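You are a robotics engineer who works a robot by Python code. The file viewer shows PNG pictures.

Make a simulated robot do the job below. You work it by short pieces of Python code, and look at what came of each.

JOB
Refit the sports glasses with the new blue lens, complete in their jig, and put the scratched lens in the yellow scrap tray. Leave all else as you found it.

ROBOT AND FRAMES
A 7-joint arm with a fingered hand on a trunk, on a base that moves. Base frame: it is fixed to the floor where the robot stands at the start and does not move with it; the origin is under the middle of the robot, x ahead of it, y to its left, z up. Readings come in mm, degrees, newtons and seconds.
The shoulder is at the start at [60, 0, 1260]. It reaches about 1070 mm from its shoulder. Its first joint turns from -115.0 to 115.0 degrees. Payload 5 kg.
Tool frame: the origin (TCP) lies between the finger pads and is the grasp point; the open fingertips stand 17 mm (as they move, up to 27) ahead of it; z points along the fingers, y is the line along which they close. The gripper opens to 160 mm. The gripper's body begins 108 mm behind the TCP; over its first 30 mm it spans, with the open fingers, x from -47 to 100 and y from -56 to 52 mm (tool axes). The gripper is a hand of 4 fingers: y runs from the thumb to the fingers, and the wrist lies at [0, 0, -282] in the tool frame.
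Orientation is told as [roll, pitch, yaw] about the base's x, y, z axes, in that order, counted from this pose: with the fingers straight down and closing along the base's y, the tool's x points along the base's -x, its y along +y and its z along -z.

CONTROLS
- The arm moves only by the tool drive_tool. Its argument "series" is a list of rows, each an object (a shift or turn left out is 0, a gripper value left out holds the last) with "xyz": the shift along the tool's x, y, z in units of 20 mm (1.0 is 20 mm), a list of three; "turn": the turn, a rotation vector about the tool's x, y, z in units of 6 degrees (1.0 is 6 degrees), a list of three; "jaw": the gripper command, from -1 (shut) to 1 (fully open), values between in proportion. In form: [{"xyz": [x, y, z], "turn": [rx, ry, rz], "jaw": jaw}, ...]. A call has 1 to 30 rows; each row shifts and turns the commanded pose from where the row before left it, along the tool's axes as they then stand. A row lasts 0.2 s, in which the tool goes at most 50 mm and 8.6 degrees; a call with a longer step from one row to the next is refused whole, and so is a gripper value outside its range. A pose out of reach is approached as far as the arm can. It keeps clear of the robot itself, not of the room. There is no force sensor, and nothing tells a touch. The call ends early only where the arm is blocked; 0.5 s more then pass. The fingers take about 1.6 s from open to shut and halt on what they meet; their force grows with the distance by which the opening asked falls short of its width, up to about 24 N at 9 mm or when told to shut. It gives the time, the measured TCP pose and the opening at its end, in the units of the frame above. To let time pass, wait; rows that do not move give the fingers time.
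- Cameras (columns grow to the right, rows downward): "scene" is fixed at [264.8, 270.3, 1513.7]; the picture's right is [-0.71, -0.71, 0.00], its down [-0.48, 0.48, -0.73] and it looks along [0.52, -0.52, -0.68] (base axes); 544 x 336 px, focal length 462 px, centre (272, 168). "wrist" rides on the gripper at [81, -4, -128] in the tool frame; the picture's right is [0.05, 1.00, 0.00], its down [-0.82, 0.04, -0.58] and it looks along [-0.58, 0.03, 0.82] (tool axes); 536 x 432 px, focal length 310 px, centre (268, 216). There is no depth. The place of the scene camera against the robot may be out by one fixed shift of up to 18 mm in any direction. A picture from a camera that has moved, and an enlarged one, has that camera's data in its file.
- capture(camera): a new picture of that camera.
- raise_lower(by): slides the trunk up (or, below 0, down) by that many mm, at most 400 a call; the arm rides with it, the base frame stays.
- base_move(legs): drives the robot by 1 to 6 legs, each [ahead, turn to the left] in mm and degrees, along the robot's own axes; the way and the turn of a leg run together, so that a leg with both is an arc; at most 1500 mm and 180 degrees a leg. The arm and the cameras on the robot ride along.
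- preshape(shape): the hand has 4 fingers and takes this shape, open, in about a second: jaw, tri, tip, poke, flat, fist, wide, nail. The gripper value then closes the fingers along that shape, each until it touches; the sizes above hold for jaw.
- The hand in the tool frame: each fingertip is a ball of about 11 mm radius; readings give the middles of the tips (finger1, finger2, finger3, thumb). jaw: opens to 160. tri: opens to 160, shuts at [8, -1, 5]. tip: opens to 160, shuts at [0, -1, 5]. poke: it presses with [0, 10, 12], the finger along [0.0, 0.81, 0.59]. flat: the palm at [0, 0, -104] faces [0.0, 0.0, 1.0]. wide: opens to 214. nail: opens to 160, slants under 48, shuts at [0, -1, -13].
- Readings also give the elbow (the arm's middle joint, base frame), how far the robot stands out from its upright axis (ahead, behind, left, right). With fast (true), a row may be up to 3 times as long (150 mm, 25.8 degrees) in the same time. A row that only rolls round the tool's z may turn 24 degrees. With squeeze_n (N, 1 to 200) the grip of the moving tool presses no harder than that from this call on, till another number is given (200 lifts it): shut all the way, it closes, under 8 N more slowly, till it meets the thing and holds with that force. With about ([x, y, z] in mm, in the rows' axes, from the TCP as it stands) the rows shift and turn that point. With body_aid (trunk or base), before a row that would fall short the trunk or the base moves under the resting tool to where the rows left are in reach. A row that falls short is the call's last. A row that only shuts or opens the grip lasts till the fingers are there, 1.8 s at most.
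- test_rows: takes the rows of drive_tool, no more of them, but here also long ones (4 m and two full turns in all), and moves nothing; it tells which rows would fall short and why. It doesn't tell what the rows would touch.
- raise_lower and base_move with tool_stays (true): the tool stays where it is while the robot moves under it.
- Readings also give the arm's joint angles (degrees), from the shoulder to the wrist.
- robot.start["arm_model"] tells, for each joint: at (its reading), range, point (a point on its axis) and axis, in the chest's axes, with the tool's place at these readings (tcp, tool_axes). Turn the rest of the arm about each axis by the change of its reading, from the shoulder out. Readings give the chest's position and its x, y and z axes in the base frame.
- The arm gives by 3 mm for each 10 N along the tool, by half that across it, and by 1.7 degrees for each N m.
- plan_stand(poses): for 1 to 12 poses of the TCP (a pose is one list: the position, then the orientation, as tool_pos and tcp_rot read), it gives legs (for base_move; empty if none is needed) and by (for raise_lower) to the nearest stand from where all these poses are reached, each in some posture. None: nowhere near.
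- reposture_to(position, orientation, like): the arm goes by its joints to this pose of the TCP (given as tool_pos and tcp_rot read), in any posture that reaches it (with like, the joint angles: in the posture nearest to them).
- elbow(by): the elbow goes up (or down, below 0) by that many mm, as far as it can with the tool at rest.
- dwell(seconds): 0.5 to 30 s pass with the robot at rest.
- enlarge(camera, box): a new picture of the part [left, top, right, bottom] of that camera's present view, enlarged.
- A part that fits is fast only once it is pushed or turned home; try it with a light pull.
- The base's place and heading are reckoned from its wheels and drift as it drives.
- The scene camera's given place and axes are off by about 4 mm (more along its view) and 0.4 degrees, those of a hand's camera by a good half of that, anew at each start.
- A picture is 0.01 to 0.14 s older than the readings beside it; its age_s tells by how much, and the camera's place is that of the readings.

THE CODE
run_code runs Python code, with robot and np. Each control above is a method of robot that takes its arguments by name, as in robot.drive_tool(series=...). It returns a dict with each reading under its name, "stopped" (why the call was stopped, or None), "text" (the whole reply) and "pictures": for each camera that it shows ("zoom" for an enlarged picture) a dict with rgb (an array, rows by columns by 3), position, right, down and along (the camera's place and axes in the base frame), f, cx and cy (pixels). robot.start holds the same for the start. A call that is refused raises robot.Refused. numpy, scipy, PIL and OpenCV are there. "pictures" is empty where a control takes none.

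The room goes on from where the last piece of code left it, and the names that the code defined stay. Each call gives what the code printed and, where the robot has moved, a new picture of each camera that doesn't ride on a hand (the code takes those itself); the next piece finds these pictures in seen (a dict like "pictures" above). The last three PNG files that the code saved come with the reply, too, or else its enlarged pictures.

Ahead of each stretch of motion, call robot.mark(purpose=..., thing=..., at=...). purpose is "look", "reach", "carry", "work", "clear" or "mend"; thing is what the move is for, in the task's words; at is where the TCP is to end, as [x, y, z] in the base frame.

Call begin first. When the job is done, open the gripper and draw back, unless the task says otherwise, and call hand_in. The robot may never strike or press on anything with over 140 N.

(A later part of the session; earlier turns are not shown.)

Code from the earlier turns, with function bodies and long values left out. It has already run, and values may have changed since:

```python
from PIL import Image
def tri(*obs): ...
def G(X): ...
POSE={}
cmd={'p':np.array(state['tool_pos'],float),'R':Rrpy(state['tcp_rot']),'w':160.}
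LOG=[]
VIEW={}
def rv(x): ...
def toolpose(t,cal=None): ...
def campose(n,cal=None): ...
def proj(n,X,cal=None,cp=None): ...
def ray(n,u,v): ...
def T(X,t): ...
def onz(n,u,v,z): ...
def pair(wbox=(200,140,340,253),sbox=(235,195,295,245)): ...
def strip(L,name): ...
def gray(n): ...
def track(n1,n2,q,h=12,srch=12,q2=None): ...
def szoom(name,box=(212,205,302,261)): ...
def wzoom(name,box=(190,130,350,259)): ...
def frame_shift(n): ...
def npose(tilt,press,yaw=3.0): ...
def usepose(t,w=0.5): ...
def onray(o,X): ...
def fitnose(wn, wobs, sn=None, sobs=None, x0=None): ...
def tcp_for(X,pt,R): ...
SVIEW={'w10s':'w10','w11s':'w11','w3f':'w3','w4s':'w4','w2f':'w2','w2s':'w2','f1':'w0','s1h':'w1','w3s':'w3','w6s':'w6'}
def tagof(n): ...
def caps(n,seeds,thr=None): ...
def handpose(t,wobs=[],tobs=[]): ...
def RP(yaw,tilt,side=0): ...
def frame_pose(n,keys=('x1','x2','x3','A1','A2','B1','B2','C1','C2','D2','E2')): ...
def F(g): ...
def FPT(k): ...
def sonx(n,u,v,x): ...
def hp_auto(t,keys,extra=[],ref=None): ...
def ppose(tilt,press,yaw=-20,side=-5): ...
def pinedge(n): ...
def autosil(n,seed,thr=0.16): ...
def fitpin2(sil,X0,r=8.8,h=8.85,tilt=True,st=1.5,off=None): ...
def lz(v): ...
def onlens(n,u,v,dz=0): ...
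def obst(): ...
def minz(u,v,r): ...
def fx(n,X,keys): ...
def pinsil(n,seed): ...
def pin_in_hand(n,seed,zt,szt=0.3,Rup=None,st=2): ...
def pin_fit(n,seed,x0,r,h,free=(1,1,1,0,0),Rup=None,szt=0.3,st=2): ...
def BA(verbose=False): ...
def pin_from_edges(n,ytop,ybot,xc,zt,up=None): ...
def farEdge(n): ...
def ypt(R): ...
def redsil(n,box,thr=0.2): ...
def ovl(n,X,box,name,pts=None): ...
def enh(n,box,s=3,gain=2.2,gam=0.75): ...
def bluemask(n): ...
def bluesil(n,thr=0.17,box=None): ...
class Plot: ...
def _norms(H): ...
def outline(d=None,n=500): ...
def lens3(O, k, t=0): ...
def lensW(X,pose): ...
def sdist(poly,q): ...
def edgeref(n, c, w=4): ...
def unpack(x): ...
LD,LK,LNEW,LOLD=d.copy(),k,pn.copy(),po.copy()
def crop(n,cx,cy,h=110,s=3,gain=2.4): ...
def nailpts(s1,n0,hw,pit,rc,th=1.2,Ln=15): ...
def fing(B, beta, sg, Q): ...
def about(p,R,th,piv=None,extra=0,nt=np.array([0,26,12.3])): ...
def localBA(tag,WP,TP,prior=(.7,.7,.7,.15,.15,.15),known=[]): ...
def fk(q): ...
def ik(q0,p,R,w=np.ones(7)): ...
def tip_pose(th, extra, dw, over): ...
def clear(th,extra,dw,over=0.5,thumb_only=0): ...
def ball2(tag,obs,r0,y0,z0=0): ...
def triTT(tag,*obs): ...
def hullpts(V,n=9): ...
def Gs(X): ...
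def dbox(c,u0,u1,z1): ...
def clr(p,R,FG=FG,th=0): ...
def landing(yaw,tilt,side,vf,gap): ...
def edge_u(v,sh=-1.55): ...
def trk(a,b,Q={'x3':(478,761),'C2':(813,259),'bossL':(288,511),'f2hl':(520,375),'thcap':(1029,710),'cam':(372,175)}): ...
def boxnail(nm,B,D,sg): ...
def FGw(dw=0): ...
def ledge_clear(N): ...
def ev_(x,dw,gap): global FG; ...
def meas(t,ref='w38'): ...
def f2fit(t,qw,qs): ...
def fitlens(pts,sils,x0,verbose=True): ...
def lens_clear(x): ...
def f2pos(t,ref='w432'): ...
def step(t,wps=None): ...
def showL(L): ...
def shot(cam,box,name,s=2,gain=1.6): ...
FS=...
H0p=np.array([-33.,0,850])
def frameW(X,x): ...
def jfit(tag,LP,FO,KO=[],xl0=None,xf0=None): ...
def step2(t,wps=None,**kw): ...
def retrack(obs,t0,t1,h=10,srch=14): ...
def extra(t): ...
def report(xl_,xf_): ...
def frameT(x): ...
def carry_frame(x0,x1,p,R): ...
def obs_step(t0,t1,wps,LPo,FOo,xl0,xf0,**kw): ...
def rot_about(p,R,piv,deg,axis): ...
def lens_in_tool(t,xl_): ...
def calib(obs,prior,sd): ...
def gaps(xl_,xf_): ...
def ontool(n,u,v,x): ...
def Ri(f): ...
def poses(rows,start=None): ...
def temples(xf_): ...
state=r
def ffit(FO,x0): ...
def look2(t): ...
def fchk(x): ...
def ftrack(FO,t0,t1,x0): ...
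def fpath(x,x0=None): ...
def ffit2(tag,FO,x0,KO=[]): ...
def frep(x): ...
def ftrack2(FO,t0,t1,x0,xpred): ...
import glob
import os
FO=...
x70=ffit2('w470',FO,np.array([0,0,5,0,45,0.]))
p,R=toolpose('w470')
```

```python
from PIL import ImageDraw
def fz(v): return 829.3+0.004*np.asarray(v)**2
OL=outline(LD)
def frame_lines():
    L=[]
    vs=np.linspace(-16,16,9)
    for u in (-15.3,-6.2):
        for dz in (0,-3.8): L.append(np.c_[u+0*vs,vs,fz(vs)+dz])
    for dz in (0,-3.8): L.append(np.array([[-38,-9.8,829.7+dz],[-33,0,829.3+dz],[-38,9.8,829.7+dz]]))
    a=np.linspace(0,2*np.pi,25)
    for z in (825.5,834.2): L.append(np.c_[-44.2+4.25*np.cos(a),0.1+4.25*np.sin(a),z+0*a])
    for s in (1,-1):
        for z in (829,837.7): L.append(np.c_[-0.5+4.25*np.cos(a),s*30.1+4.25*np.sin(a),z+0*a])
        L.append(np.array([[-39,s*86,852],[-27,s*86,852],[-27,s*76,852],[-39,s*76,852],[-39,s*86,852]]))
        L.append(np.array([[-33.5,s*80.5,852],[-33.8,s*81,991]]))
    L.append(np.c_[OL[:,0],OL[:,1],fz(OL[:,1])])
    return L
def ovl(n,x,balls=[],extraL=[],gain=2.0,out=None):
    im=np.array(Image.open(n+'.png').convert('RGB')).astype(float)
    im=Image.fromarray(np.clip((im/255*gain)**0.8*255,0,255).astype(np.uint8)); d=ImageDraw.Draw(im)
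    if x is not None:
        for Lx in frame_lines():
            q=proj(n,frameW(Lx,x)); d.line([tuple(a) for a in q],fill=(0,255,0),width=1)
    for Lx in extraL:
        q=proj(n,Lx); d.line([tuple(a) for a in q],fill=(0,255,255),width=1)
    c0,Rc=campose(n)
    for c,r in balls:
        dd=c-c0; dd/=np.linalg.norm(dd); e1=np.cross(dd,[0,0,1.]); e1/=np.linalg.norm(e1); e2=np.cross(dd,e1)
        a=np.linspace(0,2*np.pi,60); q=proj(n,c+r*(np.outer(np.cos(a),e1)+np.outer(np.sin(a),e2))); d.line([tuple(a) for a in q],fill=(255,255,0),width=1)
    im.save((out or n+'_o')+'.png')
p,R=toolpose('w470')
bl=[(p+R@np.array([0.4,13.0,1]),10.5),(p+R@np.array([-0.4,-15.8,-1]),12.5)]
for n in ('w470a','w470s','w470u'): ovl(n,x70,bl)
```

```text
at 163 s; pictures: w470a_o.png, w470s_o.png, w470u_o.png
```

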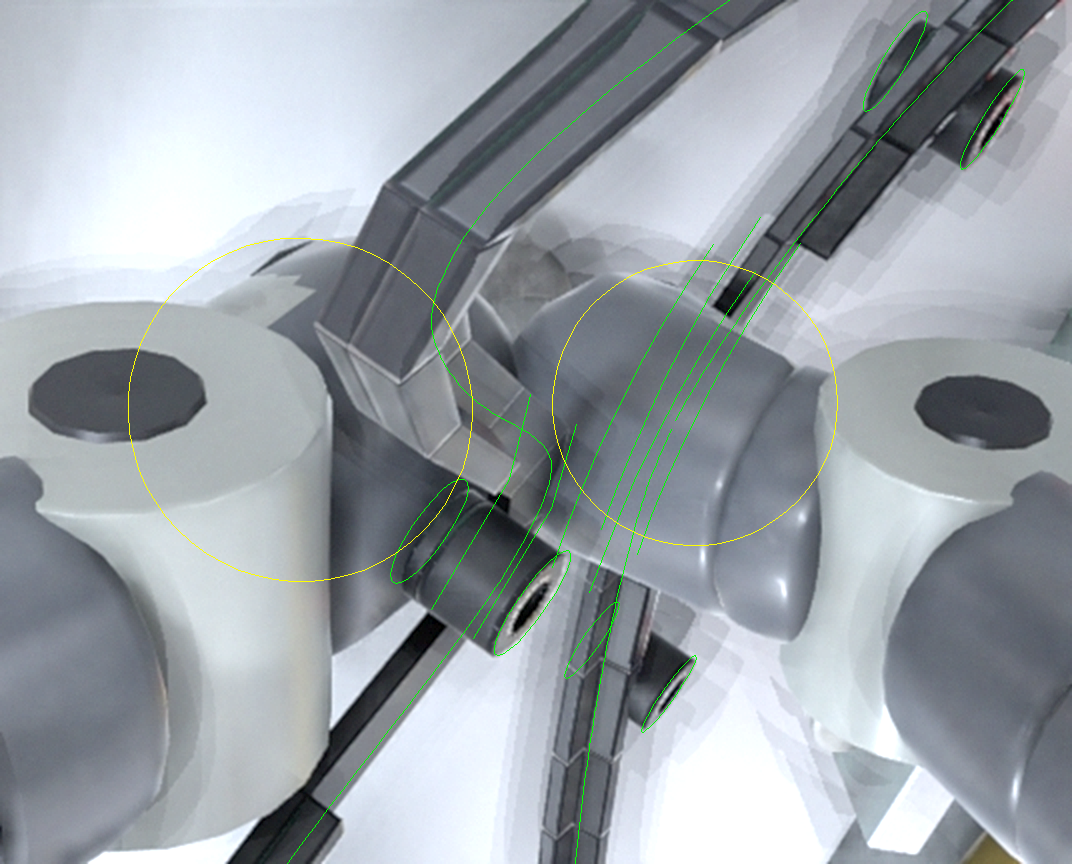

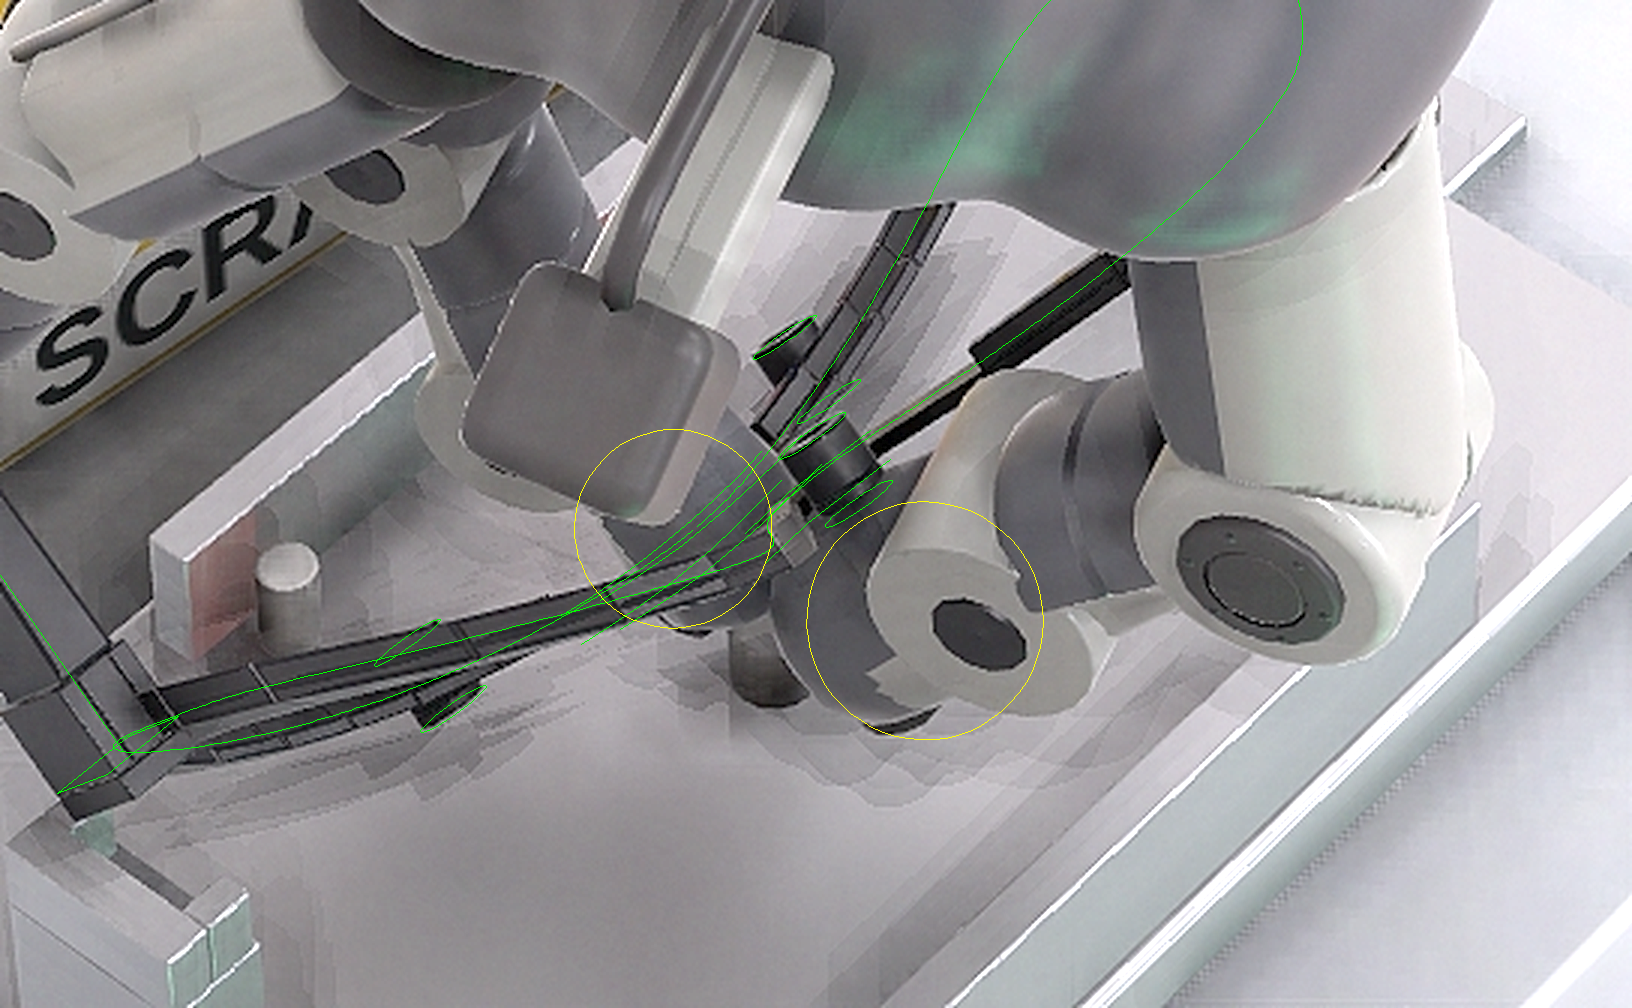

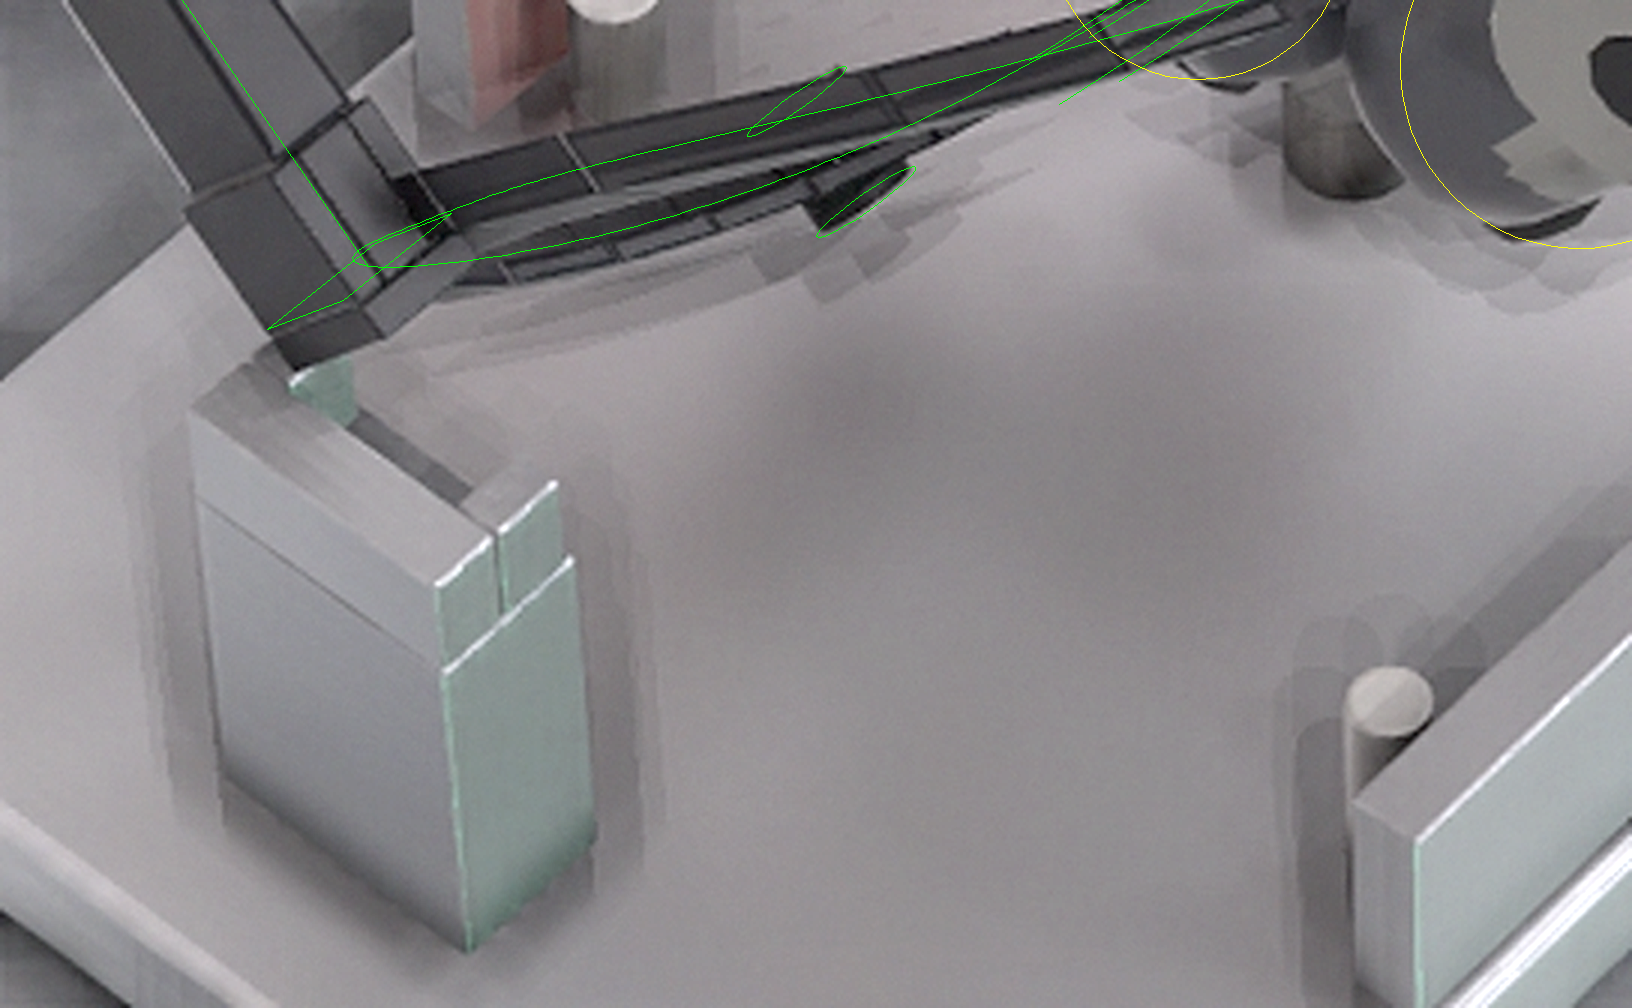

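```python
shot('wrist',(330,0,480,121),'w470h',3,gain=1.8); VIEW['w470h']='w470'
shot('wrist',(200,255,320,352),'w470i',3,gain=2.2); VIEW['w470i']='w470'
shot('scene',(212,212,262,258),'w470j',3,gain=1.8); SVIEW['w470j']='w470'
bf=ball2('w470',{'w470a':[(513,350),(530,318),(575,287),(620,273)],'w470s':[(603,520),(660,612),(700,627),(770,595)]},10.5,10)
bt=ball2('w470',{'w470a':[(478,295),(500,320),(511,345),(310,241),(350,238)],'w470s':[(775,585),(778,630),(800,680),(850,715)]},12.5,-13)
p,R=toolpose('w470'); print(G(p+R@bf[:3]),G(p+R@bt[:3]))
def toF(X,x): return (G(X)-H0p-x[:3])@rv(x[3:6])+H0p
print(toF(p+R@bf[:3],x70),toF(p+R@bt[:3],x70))
```

```text
w470h (432, 536, 3) 1108.6 -221.1 771.2
w470i (432, 536, 3) 1382.8 303.6 -173.7
w470j (336, 544, 3) 3371.5 527.7 -321.4
ball [ 2.23  9.11 -5.18 10.78] res [ 0.1  0.4  0.2  0.   0.1 -0.3  0.2 -0.6  0.2  0.7]
ball [  0.28 -12.13  -2.39  12.59] res [ 0.   0.2  0.   0.1  0.  -0.  -0.2  0.  -0.1  0.1  0.1]
[-41.25   8.19 846.96] [-60.23   0.01 840.97]
[-28.79   7.77 831.76] [-36.46  -0.91 813.63]
at 163 s; pictures: w470i_e.png, w470j.png, w470j_e.png
```

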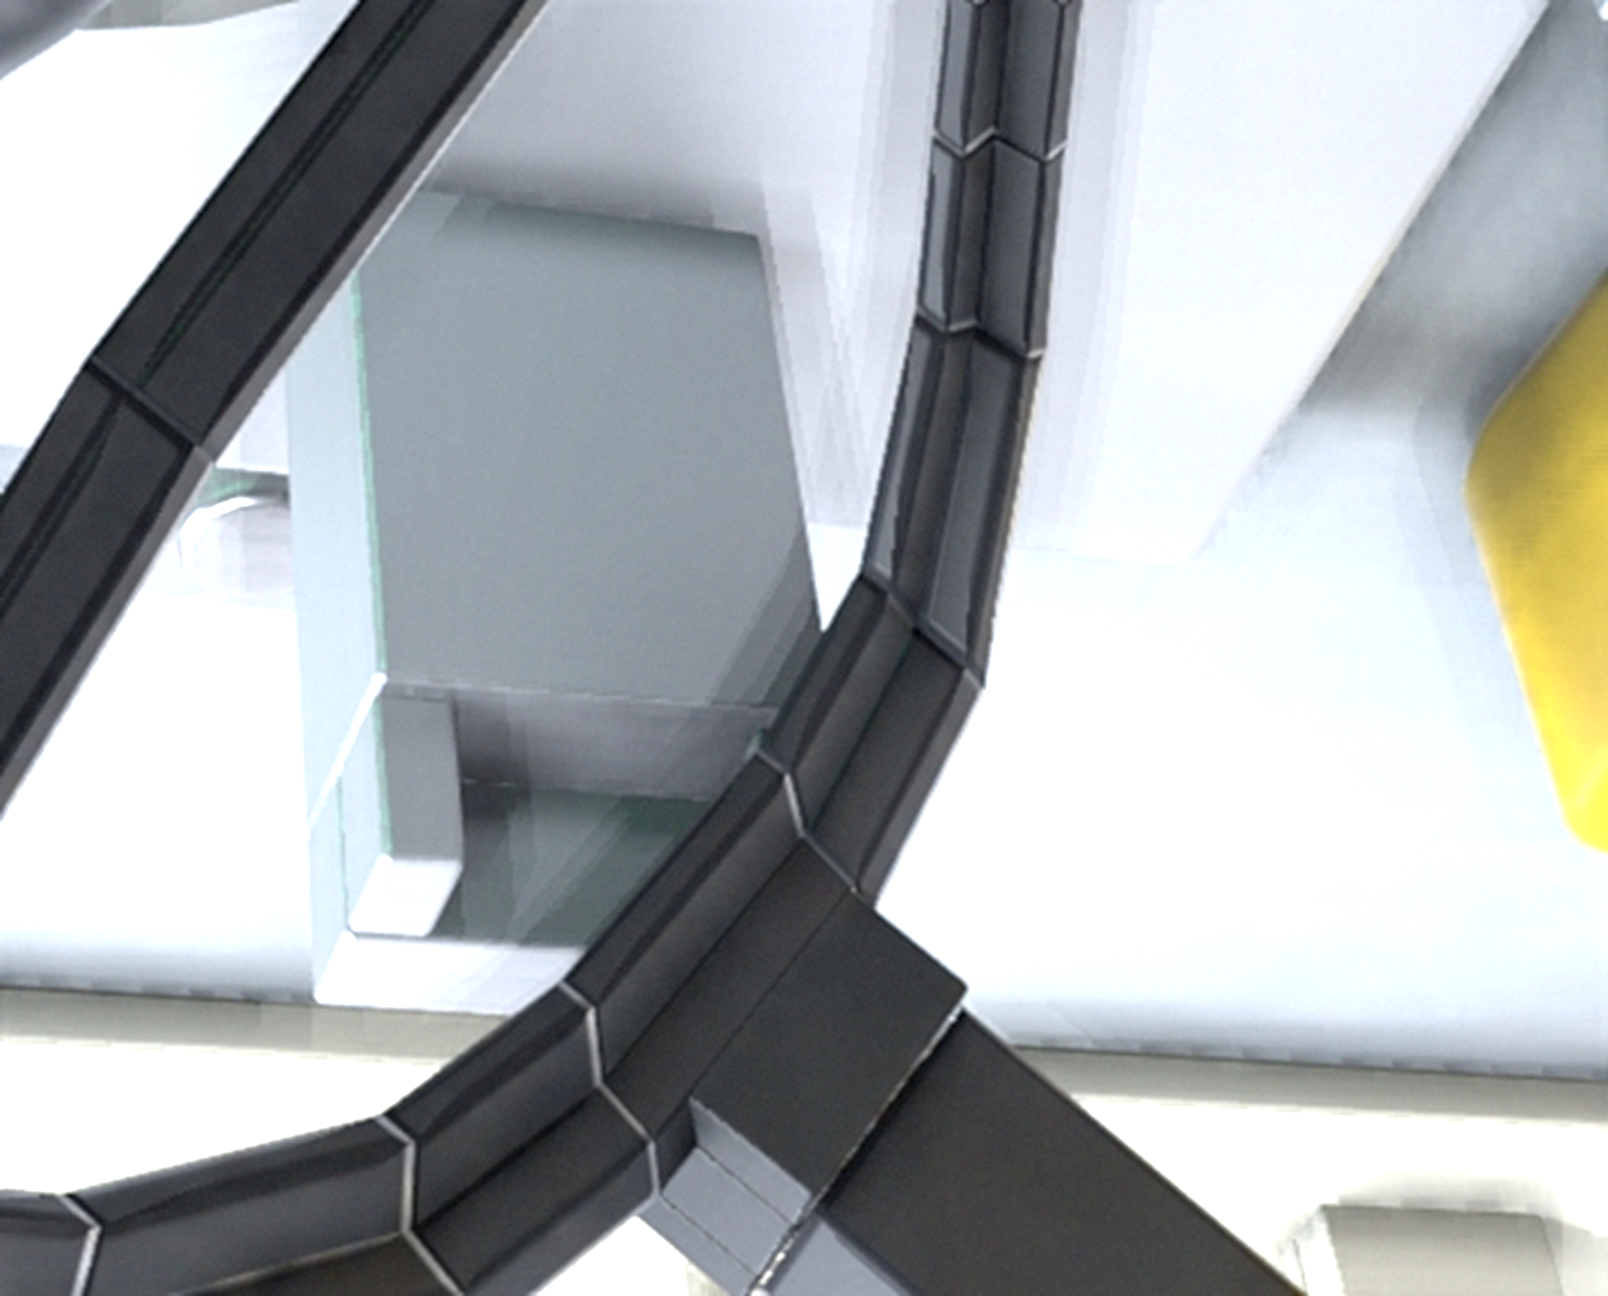

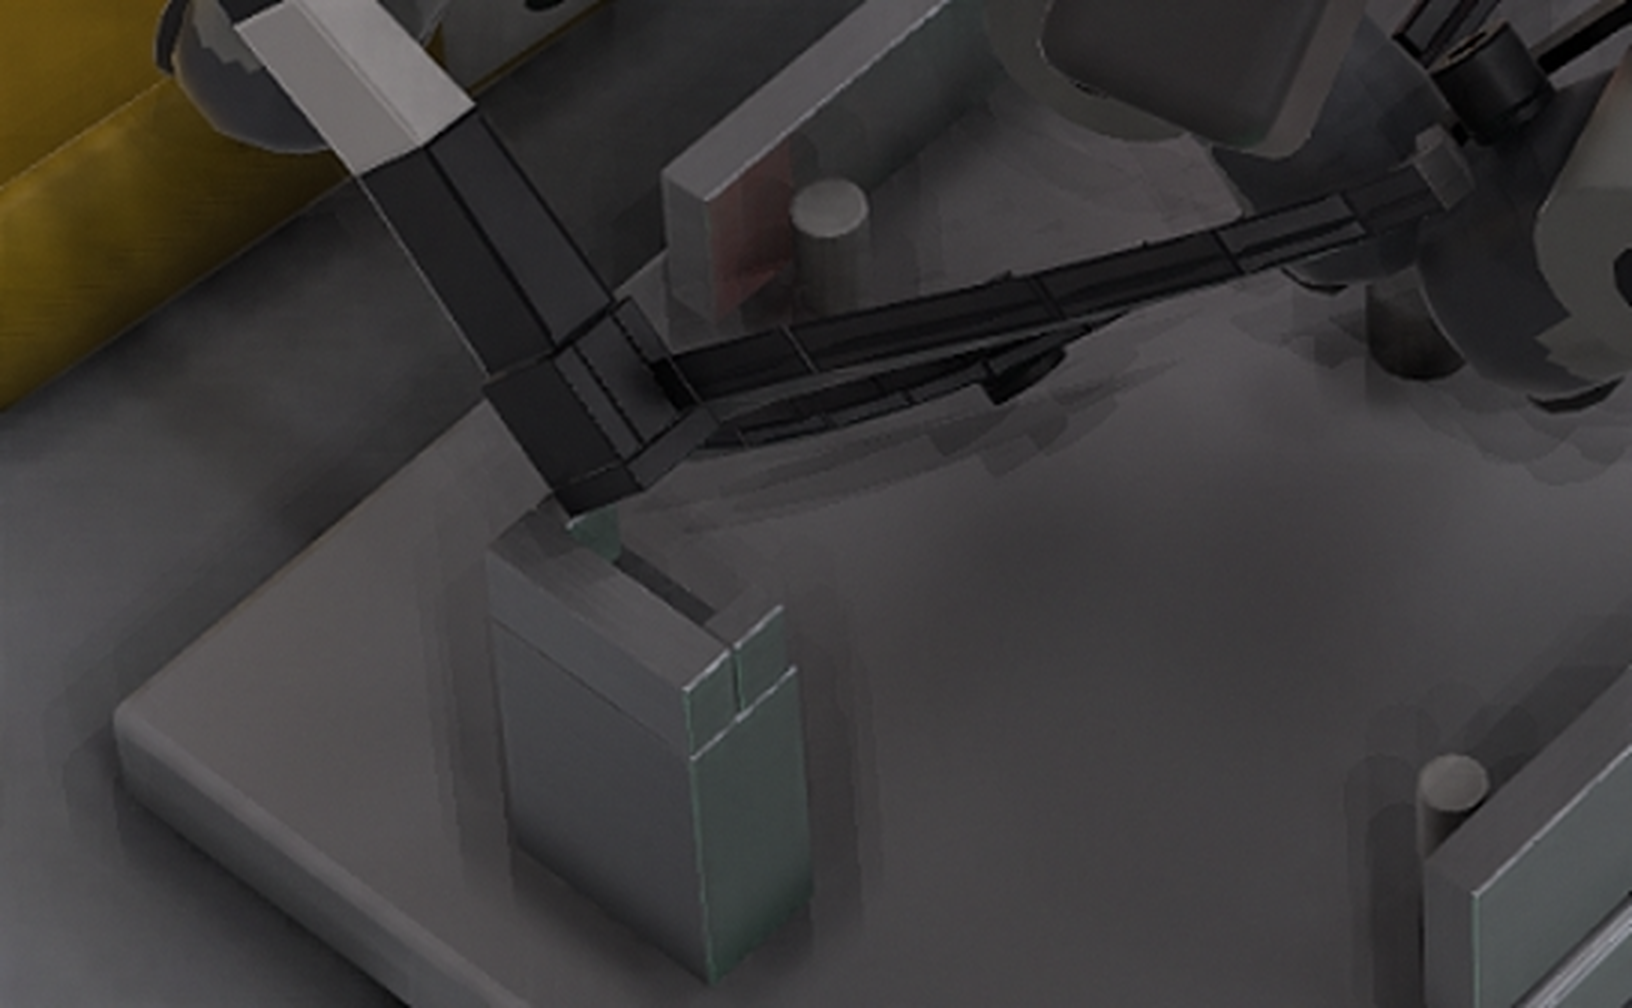

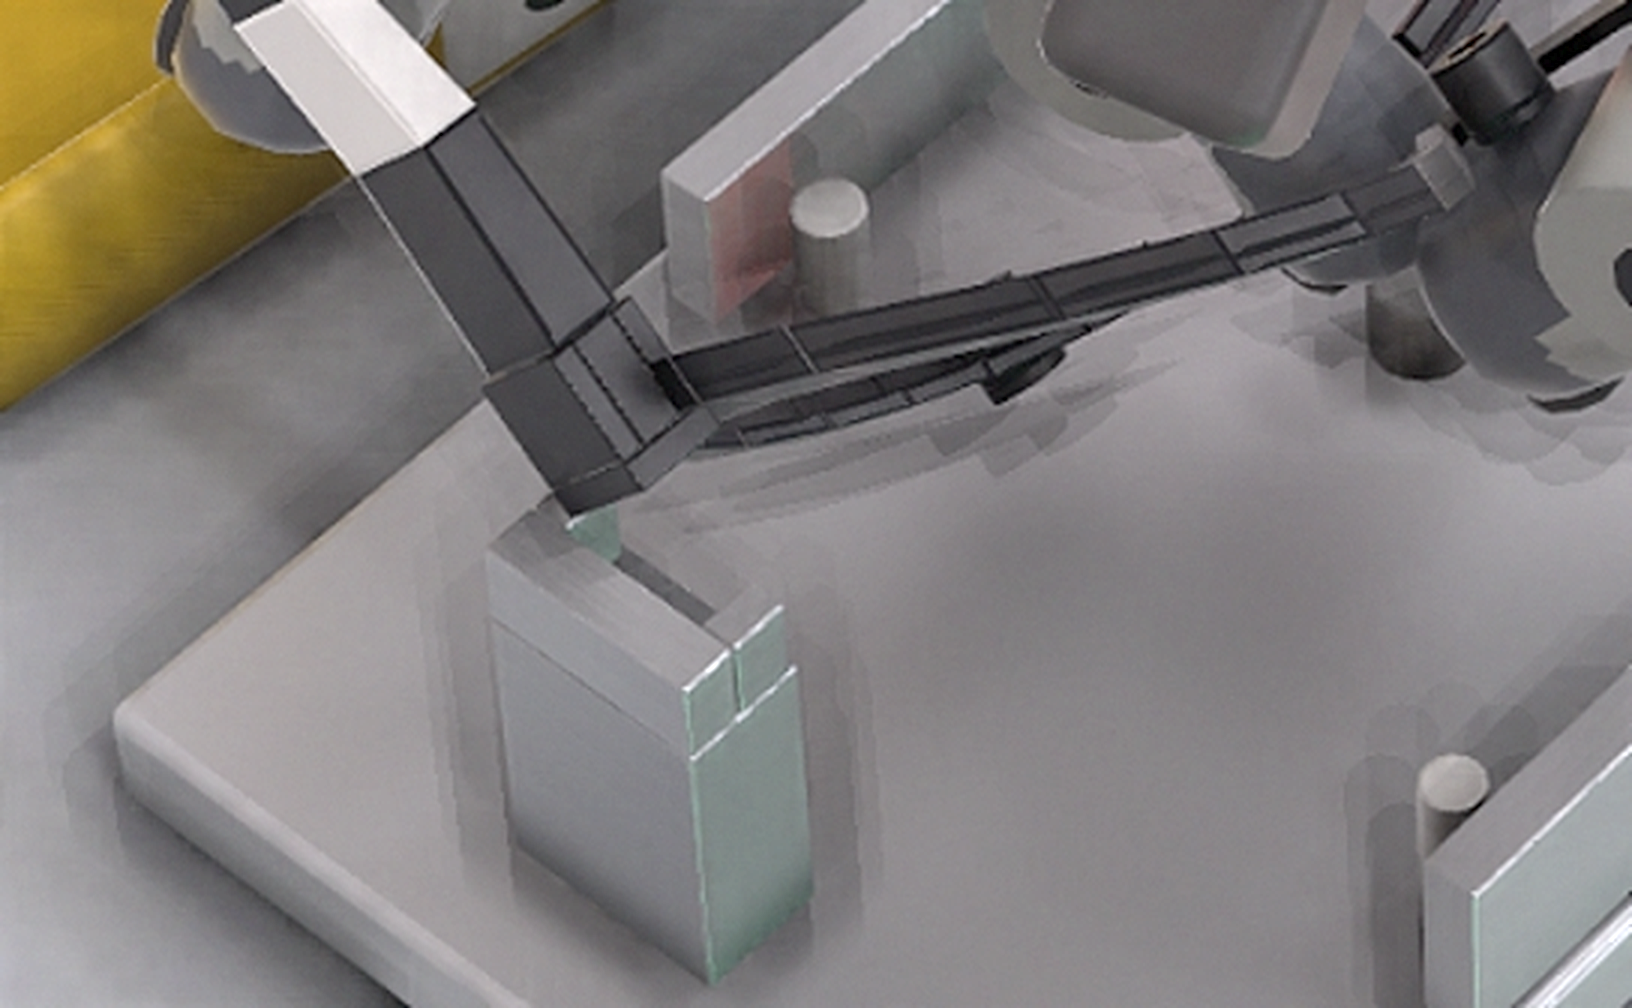

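View /workdir/runs/start0/w470h_e.png

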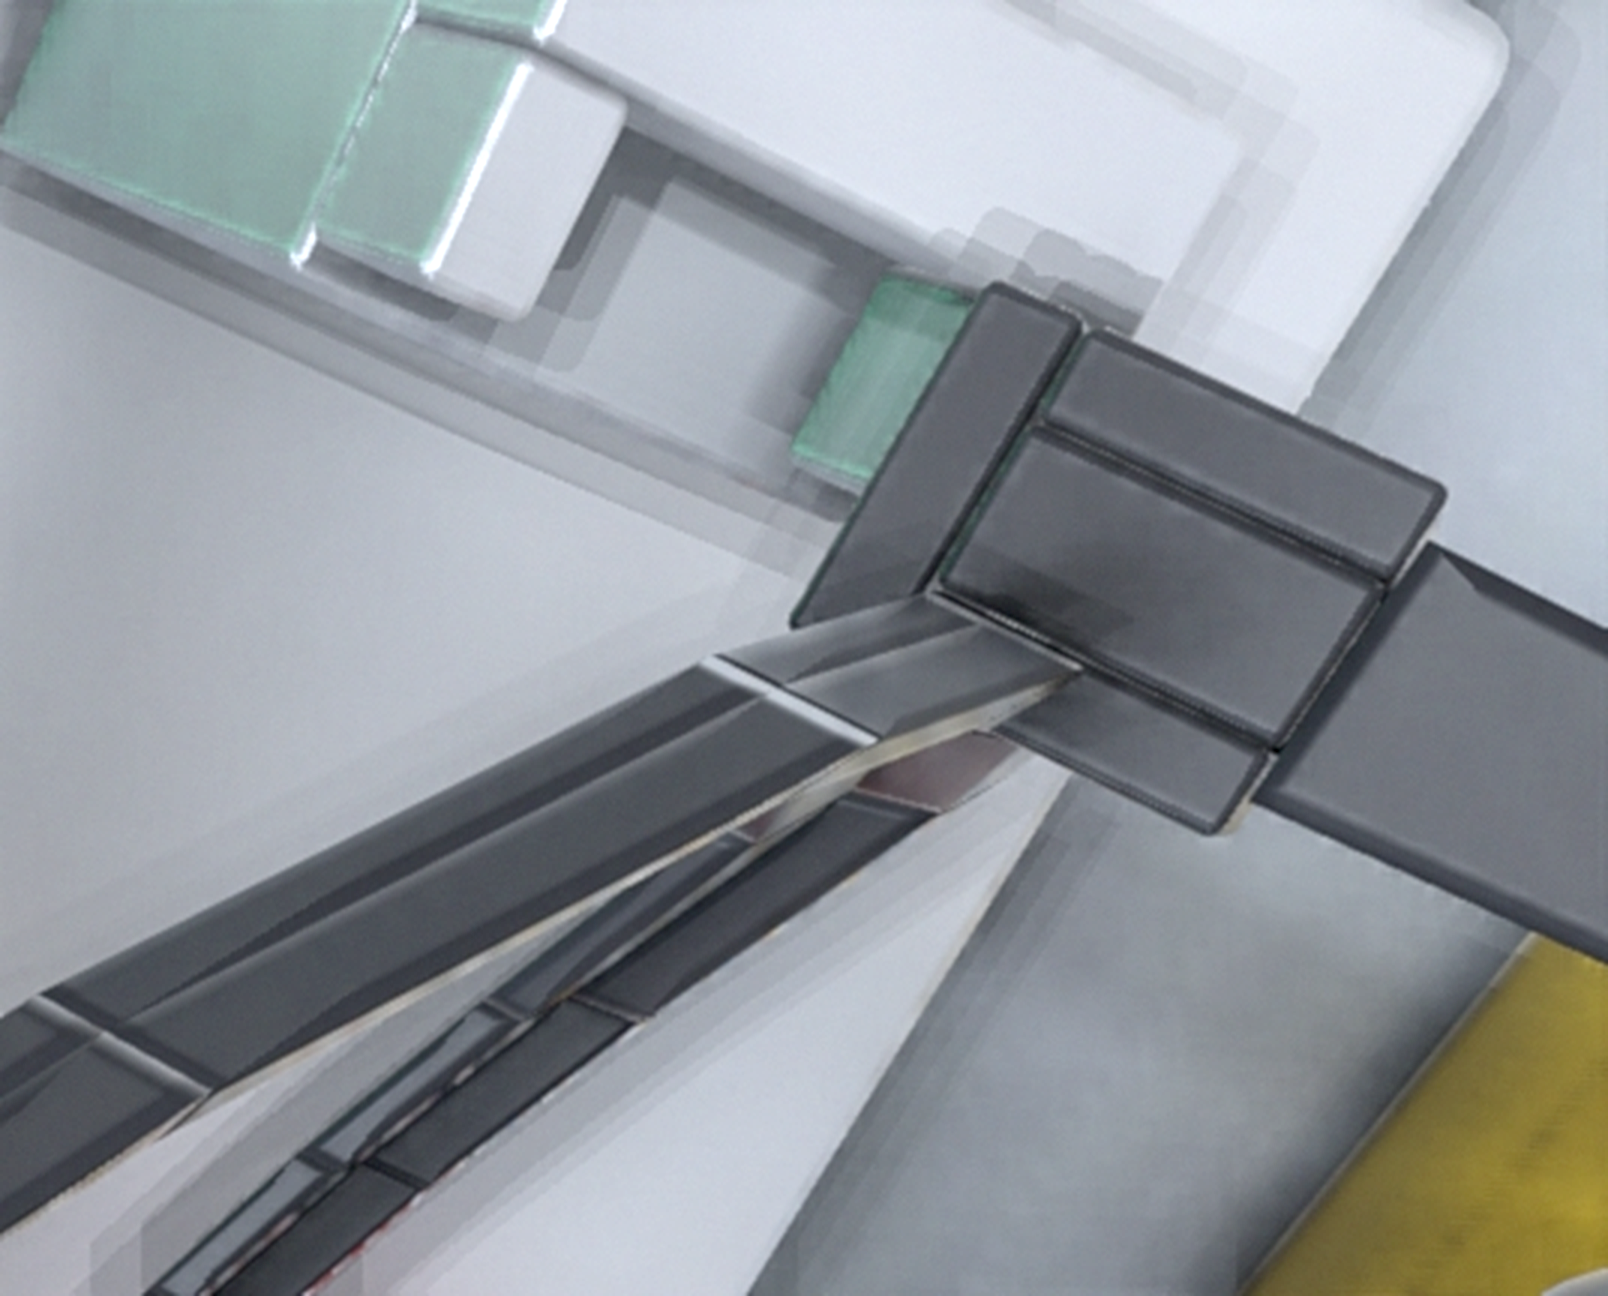

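```python
Q={'fbo':[('w470h',993,283),('w470j',641,490)],'fbi':[('w470h',793,624),('w470j',720,425)],'fto':[('w470h',1446,490),('w470j',555,355)],'fti':[('w470h',1215,834),('w470j',630,296)],'so':[('w470h',1087,326),('w470j',624,463)],
'FWfi':[('w470h',428,272),('w470j',782,606)],'FWfo':[('w470h',527,60),('w470j',733,647)],'FWbo':[('w470h',628,105),('w470j',708,620)],'FWbi':[('w470h',525,321),('w470j',757,582)],'PEDfi':[('w470h',300,264),('w470j',794,668)],'BWbi':[('w470h',792,454),('w470j',620,557)]}
for k,o in Q.items():
    X,r=tri(*o); print(k,G(X),toF(X,x70) if k[0].islower() else '',np.round(r,2))
zt=G(tri(*Q['FWfi'])[0])[2]
for k,q in {'BWfo':(568,525),'OWfo':(685,690),'OWbo':(490,548)}.items(): print(k,G(onz('w470j',*q,zt)))
# right pocket
for k,q in {'rFWfi':(383,855),'rFWbi':(463,862),'rFWbo':(437,935),'rFWfo':(349,930),'rOWfo':(315,1000)}.items(): print(k,G(onz('w470i',*q,zt)))
zp=G(tri(*Q['PEDfi'])[0])[2]
for k,q in {'rPEDfi':(383,677),'rpfloor':(463,782),'rBWbi':(762,738),'rFWb':(452,702)}.items(): print(k,G(onz('w470i',*q,zp)))
# hinge back corners on the plane of the outer face
def onFplane(n,q,x,ax,val):
    o,d=ray(n,*q); a=toF(o,x); b=toF(o+d,x)-a; return a+b*(val-a[ax])/b[ax]
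vo=toF(tri(*Q['fbo'])[0],x70)[1]
for q in [(573,517),(485,385),(641,490),(555,355)]: 
    Y=onFplane('w470j',q,x70,1,vo); print(q,Y,G(frameW(Y,x70)))
```

```text
fbo [-33.98  85.89 867.66] [-40.24  85.88 848.71] [0. 0.]
fbi [-34.2   76.82 867.69] [-40.37  76.8  848.79] [0.04 0.04]
fto [-24.63  85.5  877.02] [-41.33  85.82 861.9 ] [0.01 0.01]
fti [-24.18  76.45 876.08] [-40.27  76.77 861.86] [0.1 0.1]
so [-32.05  85.82 869.62] [-40.49  85.87 851.44] [0.1 0.1]
FWfi [-44.39  81.03 856.61]  [0.05 0.05]
FWfo [-44.25  86.6  856.41]  [0.04 0.04]
FWbo [-41.42  86.6  857.69]  [0.05 0.05]
FWbi [-41.31  80.9  857.3 ]  [0.22 0.22]
PEDfi [-44.21  80.04 847.46]  [0.05 0.05]
BWbi [-24.98  80.95 847.56]  [0.22 0.22]
BWfo [-25.16  86.32 856.61]
OWfo [-44.42  92.44 856.61]
OWbo [-21.97  92.22 856.61]
rFWfi [-45.38 -80.86 856.61]
rFWbi [-41.58 -80.98 856.61]
rFWbo [-41.13 -86.79 856.61]
rFWfo [-45.32 -86.82 856.61]
rOWfo [-45.37 -92.59 856.61]
rPEDfi [-44.99 -80.27 847.46]
rpfloor [-38.85 -87.89 847.46]
rBWbi [-25.25 -82.58 847.46]
rFWb [-41.2  -81.73 847.46]
(573, 517) [-26.74  85.88 848.61] [-25.31  85.83 857.3 ]
(485, 385) [-27.35  85.88 861.82] [-15.64  85.5  866.31]
(641, 490) [-40.24  85.88 848.71] [-33.98  85.89 867.66]
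(555, 355) [-41.45  85.88 861.91] [-24.7   85.56 877.12]
at 163 s; pictures: none, as the robot has not moved
```

```python
for t in list(POSE)[-45:]:
    ps=POSE[t]; 
    i=np.argmin([np.linalg.norm(np.array(l[3])-ps['p'])+1e-4*(len(LOG)-k) for k,l in enumerate(LOG)])
    print(t,'w',LOG[i][5],ps['tips'][1],ps['tips'][3],ps['tips'][0][1],G(toolpose(t)[0]),ypt(ps['R']))
```

```text
w34 w 31.9 [0.3, 30.5, -12.2] [-0.4, -33.3, -12.9] 123.5 [-35.31   0.04 869.17] [ 7.7  2.4 -0.2]
w35 w 31.9 [0.3, 30.5, -12.2] [-0.4, -33.3, -12.9] 123.5 [-35.31   0.04 869.17] [ 7.7  2.4 -0.2]
w36 w 30.5 [0.4, 25.3, -11.2] [0.7, -28.2, -14.2] 125.5 [-30.78  -0.32 831.31] [8.2 2.1 0.4]
w37 w 30.7 [-0.5, 24.9, -11.4] [0.7, -28.2, -14.2] 125.5 [-30.3    1.78 823.48] [8.3 2.2 0.5]
w38 w 30.4 [-0.5, 25.8, -12.4] [0.4, -26.6, -13.3] 125.5 [-32.64   0.68 824.49] [8.3 2.2 0.5]
w39 w 29.7 [0.0, 24.9, -12.2] [0.4, -26.6, -13.3] 125.5 [-32.6    1.29 822.88] [8.3 2.2 0.5]
w400 w 29.0 [-0.8, 26.0, -11.2] [0.1, -28.2, -13.6] 125.5 [-33.33   1.01 824.88] [8.3 2.2 0.5]
w401 w 31.0 [-0.7, 25.6, -12.2] [0.1, -28.2, -13.6] 125.5 [-33.58   0.98 825.63] [8.2 2.  0.5]
w402 w 29.4 [-0.5, 24.2, -10.7] [0.5, -28.4, -13.2] 125.5 [-34.07   1.17 827.33] [8.2 2.  0.5]
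w41 w 32.7 [-0.1, 27.6, -11.1] [0.0, -30.1, -14.5] 125.5 [-30.36   2.54 829.98] [8.2 1.8 0.8]
w42 w 33.3 [0.0, 27.2, -11.5] [0.5, -30.3, -13.5] 125.5 [-29.75   1.17 823.83] [8.3 2.  0.8]
w430 w 32.6 [0.0, 27.2, -11.5] [0.5, -30.3, -13.5] 125.5 [-31.61   1.82 823.49] [8.3 1.9 0.8]
w431 w 30.4 [0.3, 24.0, -12.9] [-0.5, -26.0, -15.2] 116.1 [-31.87   1.79 822.84] [8.2 1.8 0.8]
w432 w 27.7 [0.2, 25.1, -11.0] [0.1, -26.1, -13.8] 123.8 [-33.08   1.78 823.74] [8.4 1.7 0.8]
w440 w 31.1 [0.2, 27.3, -12.6] [-0.2, -27.3, -14.0] 126.1 [-34.31   1.53 824.4 ] [ 9.  -0.2 -1.3]
w441 w 31.2 [-0.8, 26.6, -10.9] [-0.1, -27.0, -13.4] 126.1 [-36.48   1.35 824.1 ] [ 9.1 -0.3 -1.3]
w442 w 29.4 [-0.1, 25.5, -10.9] [0.5, -27.8, -14.2] 126.1 [-36.1    1.11 825.35] [ 9.  -0.  -1.3]
w443 w 29.8 [-0.5, 26.8, -11.1] [0.5, -27.8, -14.2] 126.1 [-37.47   1.5  825.05] [ 9.   0.1 -1.3]
w444 w 27.6 [0.3, 21.8, -13.4] [0.5, -27.8, -14.2] 126.1 [-38.69   1.73 827.11] [ 8.9 -0.  -1.2]
w445 w 28.2 [-0.5, 22.2, -12.8] [0.5, -27.8, -14.2] 126.1 [-37.44   1.4  826.85] [ 9.  -0.  -1.3]
w446 w 29.7 [0.5, 24.7, -11.8] [-0.1, -28.1, -14.1] 126.1 [-36.84   1.74 828.64] [ 9.  -0.  -1.3]
w447 w 25.7 [0.0, 24.3, -11.1] [0.5, -25.7, -14.5] 117.9 [-40.43   0.98 826.76] [ 8.9  0.4 -1.2]
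w448 w 25.6 [0.3, 20.6, -11.2] [0.5, -25.7, -14.5] 122.8 [-37.07   1.42 827.13] [ 8.4  2.9 -1.5]
w449 w 25.8 [-0.1, 22.6, -12.2] [0.5, -25.7, -14.5] 122.8 [-36.62   1.41 828.92] [ 8.   4.7 -1.8]
w450 w 24.9 [-0.1, 22.6, -12.2] [-0.2, -24.6, -14.4] 122.8 [-35.36   1.16 831.85] [ 8.1  7.4 -2.2]
w451 w 21.8 [-0.7, 18.8, -13.2] [0.0, -24.1, -14.0] 113.8 [-35.79   1.   831.82] [ 8.2  7.6 -2.3]
w452 w 17.4 [0.4, 17.6, -11.0] [0.0, -22.4, -14.1] 112.6 [-38.78   1.89 835.68] [ 8.2  7.6 -2.2]
w453 w 19.4 [0.6, 20.0, -12.0] [0.8, -21.4, -14.8] 123.6 [-41.93   2.01 831.24] [ 8.2  7.5 -2.2]
w454 w 15.4 [0.1, 19.5, -10.8] [0.6, -20.7, -13.2] 110.8 [-46.24   2.25 832.57] [ 8.2  7.5 -2.2]
w455 w 15.4 [0.5, 18.3, -10.9] [0.6, -20.7, -13.2] 110.8 [-46.48   2.18 832.12] [ 8.2  7.5 -2.2]
w456 w 15.1 [0.5, 18.3, -10.9] [0.6, -20.7, -13.2] 110.8 [130.75 -15.89 846.03] [-1.7 23.  -1.9]
w457 w 35.9 [0.1, 27.7, -10.4] [-0.4, -32.2, -14.4] 118.8 [125.23 -15.32 861.15] [-1.7 23.1 -1.9]
w458 w 35.3 [0.1, 27.7, -10.4] [0.5, -30.6, -14.5] 125.2 [116.78 -15.71 853.5 ] [-1.7 23.1 -1.9]
w459 w 35.1 [0.1, 27.7, -10.4] [0.5, -30.6, -14.5] 125.2 [131.21 -16.3  835.75] [-1.7 23.1 -1.9]
w460 w 57.2 [0.0, 38.6, -6.0] [-0.2, -44.2, -5.5] 125.2 [135.07 -16.32 850.4 ] [-1.7 23.1 -1.9]
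w461 w 35.0 [0.1, 23.8, 6.1] [-0.4, -34.9, 3.3] 125.2 [-47.98   0.45 871.27] [0.1 0.1 0.2]
w462 w 21.0 [-0.1, 20.2, 6.3] [-0.1, -22.8, 3.8] 123.1 [-48.65  -0.88 854.66] [0.  0.1 0.2]
w463 w 20.6 [-0.4, 10.4, 6.0] [0.5, -14.5, 5.1] 112.3 [-46.98   0.52 846.69] [0.  0.1 0.2]
w464 w 4.9 [-0.4, 10.4, 6.0] [0.0, -14.4, 3.4] 96.5 [-48.39   0.8  847.86] [ 0.   3.6 -0. ]
w465 w 2.4 [0.3, 6.5, 3.8] [-0.3, -13.0, 3.1] 101.6 [-47.97   0.44 851.21] [-0.   3.6  0.1]
w466 w 18.6 [-0.1, 18.7, 6.1] [-0.6, -21.9, 3.8] 122.8 [-49.24   3.3  845.47] [16.9  2.   0.1]
w467 w 18.7 [0.1, 14.9, 6.4] [-0.2, -17.6, 4.1] 117.4 [-49.16   4.22 838.32] [16.9  2.   0.1]
w468 w 9.8 [0.1, 14.9, 6.4] [0.1, -16.7, 4.1] 100.0 [-49.     4.22 840.42] [16.7  3.  -0.5]
w469 w 6.6 [0.4, 7.7, 4.5] [-0.4, -11.5, 2.0] 95.6 [-48.56   4.01 840.24] [17.   8.9 -3.4]
w470 w 6.6 [0.4, 7.7, 4.5] [-0.4, -11.5, 2.0] 95.6 [-48.32   3.32 840.55] [17.   8.9 -3.4]
at 163 s; pictures: none, as the robot has not moved
```

```python
def onTplane(n,q,tag,ax,val):
    p,R=toolpose(tag); o,d=ray(n,*q); a=(o-p)@R; b=d@R; return a+b*(val-a[ax])/b[ax]
X,r=tri(('w470a',117,393),('w470s',980,634)); tD=T(X,'w470'); print('thumb DIP disc',tD,r)
print('f2 DIP',onTplane('w470a',(983,412),'w470',0,10.0))
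for t,qq in (('w466',None),):
    pass
def sim2d(path,x0,mu=(0.5,0.8),geo=None,com=(-38,888),dt=1e-3,rec=0.25):
    # path: list of (t, f2 u,z, axis angle, thumb u,z, axis angle); state: pivot offset and pitch
    g=dict(bar=-15.,notch=-35.2,bw=-25.1,fw=-41.3,r2=10.5,rt=12.); g.update(geo or {})
    m=0.025; I=m*(0.055**2); com=np.array(com,float)
    FB={'hinge':(-40.3,-26.9,848.7,900),'bar':(g['bar'],-6.2,826.8,829.5),'notch':(-42,g['notch'],826.8,829.5),'boss':(-48.4,-40,826.8,834.2),'pin':(-4.8,3.7,829,837.7)}
    WB={'fw':(-44.4,g['fw'],830,856.9),'bw':(g['bw'],-22,830,856.9),'floor':(-44.4,-22,830,847.8),'plate':(-200,100,800,815.5),'post':(-3.6,2.6,800,829),'npost':(-47.4,-41,800,826.5)}
    pairs=[('hinge','fw'),('hinge','bw'),('hinge','floor'),('pin','plate'),('pin','post'),('bar','plate'),('bar','npost'),('boss','npost')]
    def cor(b): return [(b[0],b[2]),(b[1],b[2]),(b[0],b[3]),(b[1],b[3])]
    def inbox(px,pz,b):
        d=(px-b[0],b[1]-px,pz-b[2],b[3]-pz)
        mn=min(d)
        if mn<=0: return None
        return mn,((-1,0),(1,0),(0,-1),(0,1))[d.index(mn)]
    import math
    th=math.radians(x0[2]); c,s=math.cos(th),math.sin(th); a,b=com[0]+33,com[1]-850
    cu=-33+x0[0]+a*c+b*s; cz=850+x0[1]-a*s+b*c; vu=vz=om=0.; st={}; out=[]; path=np.array(path,float); Tn=path[-1,0]
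    ts=np.arange(0,Tn,dt); PP=np.stack([np.interp(ts,path[:,0],path[:,i]) for i in range(1,7)],1); VV=np.gradient(PP,dt,axis=0); fmax=0
    for it,t in enumerate(ts):
        c,s=math.cos(th),math.sin(th); C=[]
        tw=lambda x,z:(cu+(x-com[0])*c+(z-com[1])*s,cz-(x-com[0])*s+(z-com[1])*c)
        tf=lambda x,z:(com[0]+(x-cu)*c-(z-cz)*s,com[1]+(x-cu)*s+(z-cz)*c)
        for f,w in pairs:
            for j,q in enumerate(cor(FB[f])):
                X=tw(*q); h=inbox(*X,WB[w])
                if h: C.append(((f,w,j),X,h[1],h[0],(0,0),mu[0],6.))
            if w not in('plate','floor'):
                for j,X in enumerate(cor(WB[w])[2:]):
                    h=inbox(*tf(*X),FB[f])
                    if h: n=h[1]; C.append(((w,f,j),X,(-(n[0]*c+n[1]*s),-(-n[0]*s+n[1]*c)),h[0],(0,0),mu[0],6.))
        for nm,o,r,fs in (('f2',0,g['r2'],('bar','notch','boss')),('th',3,g['rt'],('boss','notch'))):
            pu,pz,an=PP[it,o:o+3]; an=math.radians(an); A=tf(pu,pz); B=tf(pu+28*math.sin(an),pz+28*math.cos(an)); e=((B[0]-A[0])/28,(B[1]-A[1])/28)
            for f in fs:
                bb=FB[f]; best=None
                for l in [0]+[min(28,max(0,(q[0]-A[0])*e[0]+(q[1]-A[1])*e[1])) for q in cor(bb)]:
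                    x,z=A[0]+l*e[0],A[1]+l*e[1]; qx=min(max(x,bb[0]),bb[1]); qz=min(max(z,bb[2]),bb[3]); d=math.hypot(qx-x,qz-z)
                    if 0<d<r and (best is None or d<best[0]): best=(d,qx,qz,(qx-x)/d,(qz-z)/d)
                if best: d,qx,qz,nx,nz=best; C.append(((nm,f),tw(qx,qz),(nx*c+nz*s,-nx*s+nz*c),r-d,(VV[it,o],VV[it,o+1]),mu[1],2.))
        Fu,Fz,M=0,-m*9.81,0; st2={}
        for key,X,n,d,vo,mm,k in C:
            ru,rz=X[0]-cu,X[1]-cz; pv=(vu+om*rz-vo[0],vz-om*ru-vo[1]); vn=pv[0]*n[0]+pv[1]*n[1]; vt=-pv[0]*n[1]+pv[1]*n[0]
            fn=max(0,k*d-0.003*vn); sp=st.get(key,0)+vt*dt; ft=-k*sp-0.002*vt
            if abs(ft)>mm*fn: ft=math.copysign(mm*fn,ft); sp=-ft/k
            st2[key]=sp; fu,fz_=fn*n[0]-ft*n[1],fn*n[1]+ft*n[0]; Fu+=fu; Fz+=fz_; M+=(rz*fu-ru*fz_)*1e-3; fmax=max(fmax,fn)
        st=st2; vu+=Fu/m*1000*dt; vz+=Fz/m*1000*dt; om+=M/I*dt; cu+=vu*dt; cz+=vz*dt; th+=om*dt
        if it%int(rec/dt)==0 or it==len(ts)-1: out.append((round(t,2),np.round(tw(-26.9,848.7),1).tolist(),round(math.degrees(th),1),round(fmax,1),sorted({'-'.join(k[:2]) for k in st}))); fmax=0
        if th>1.4: out.append((t,'FELL')); break
    return out
p,R=toolpose('w470')
f2w=G(p+R@np.array([0.4,8.7,-1])); thw=G(p+R@np.array([0,-12,-2.5])); print(f2w,thw)
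```

```text
thumb DIP disc [ 13.74 -24.81 -23.46] [np.float64(0.09882248459947203), np.float64(0.09882248459962602)]
f2 DIP [ 10.    29.9  -14.84]
[-40.4    6.28 842.88] [-60.04  -0.22 841.11]
at 163 s; pictures: none, as the robot has not moved
```

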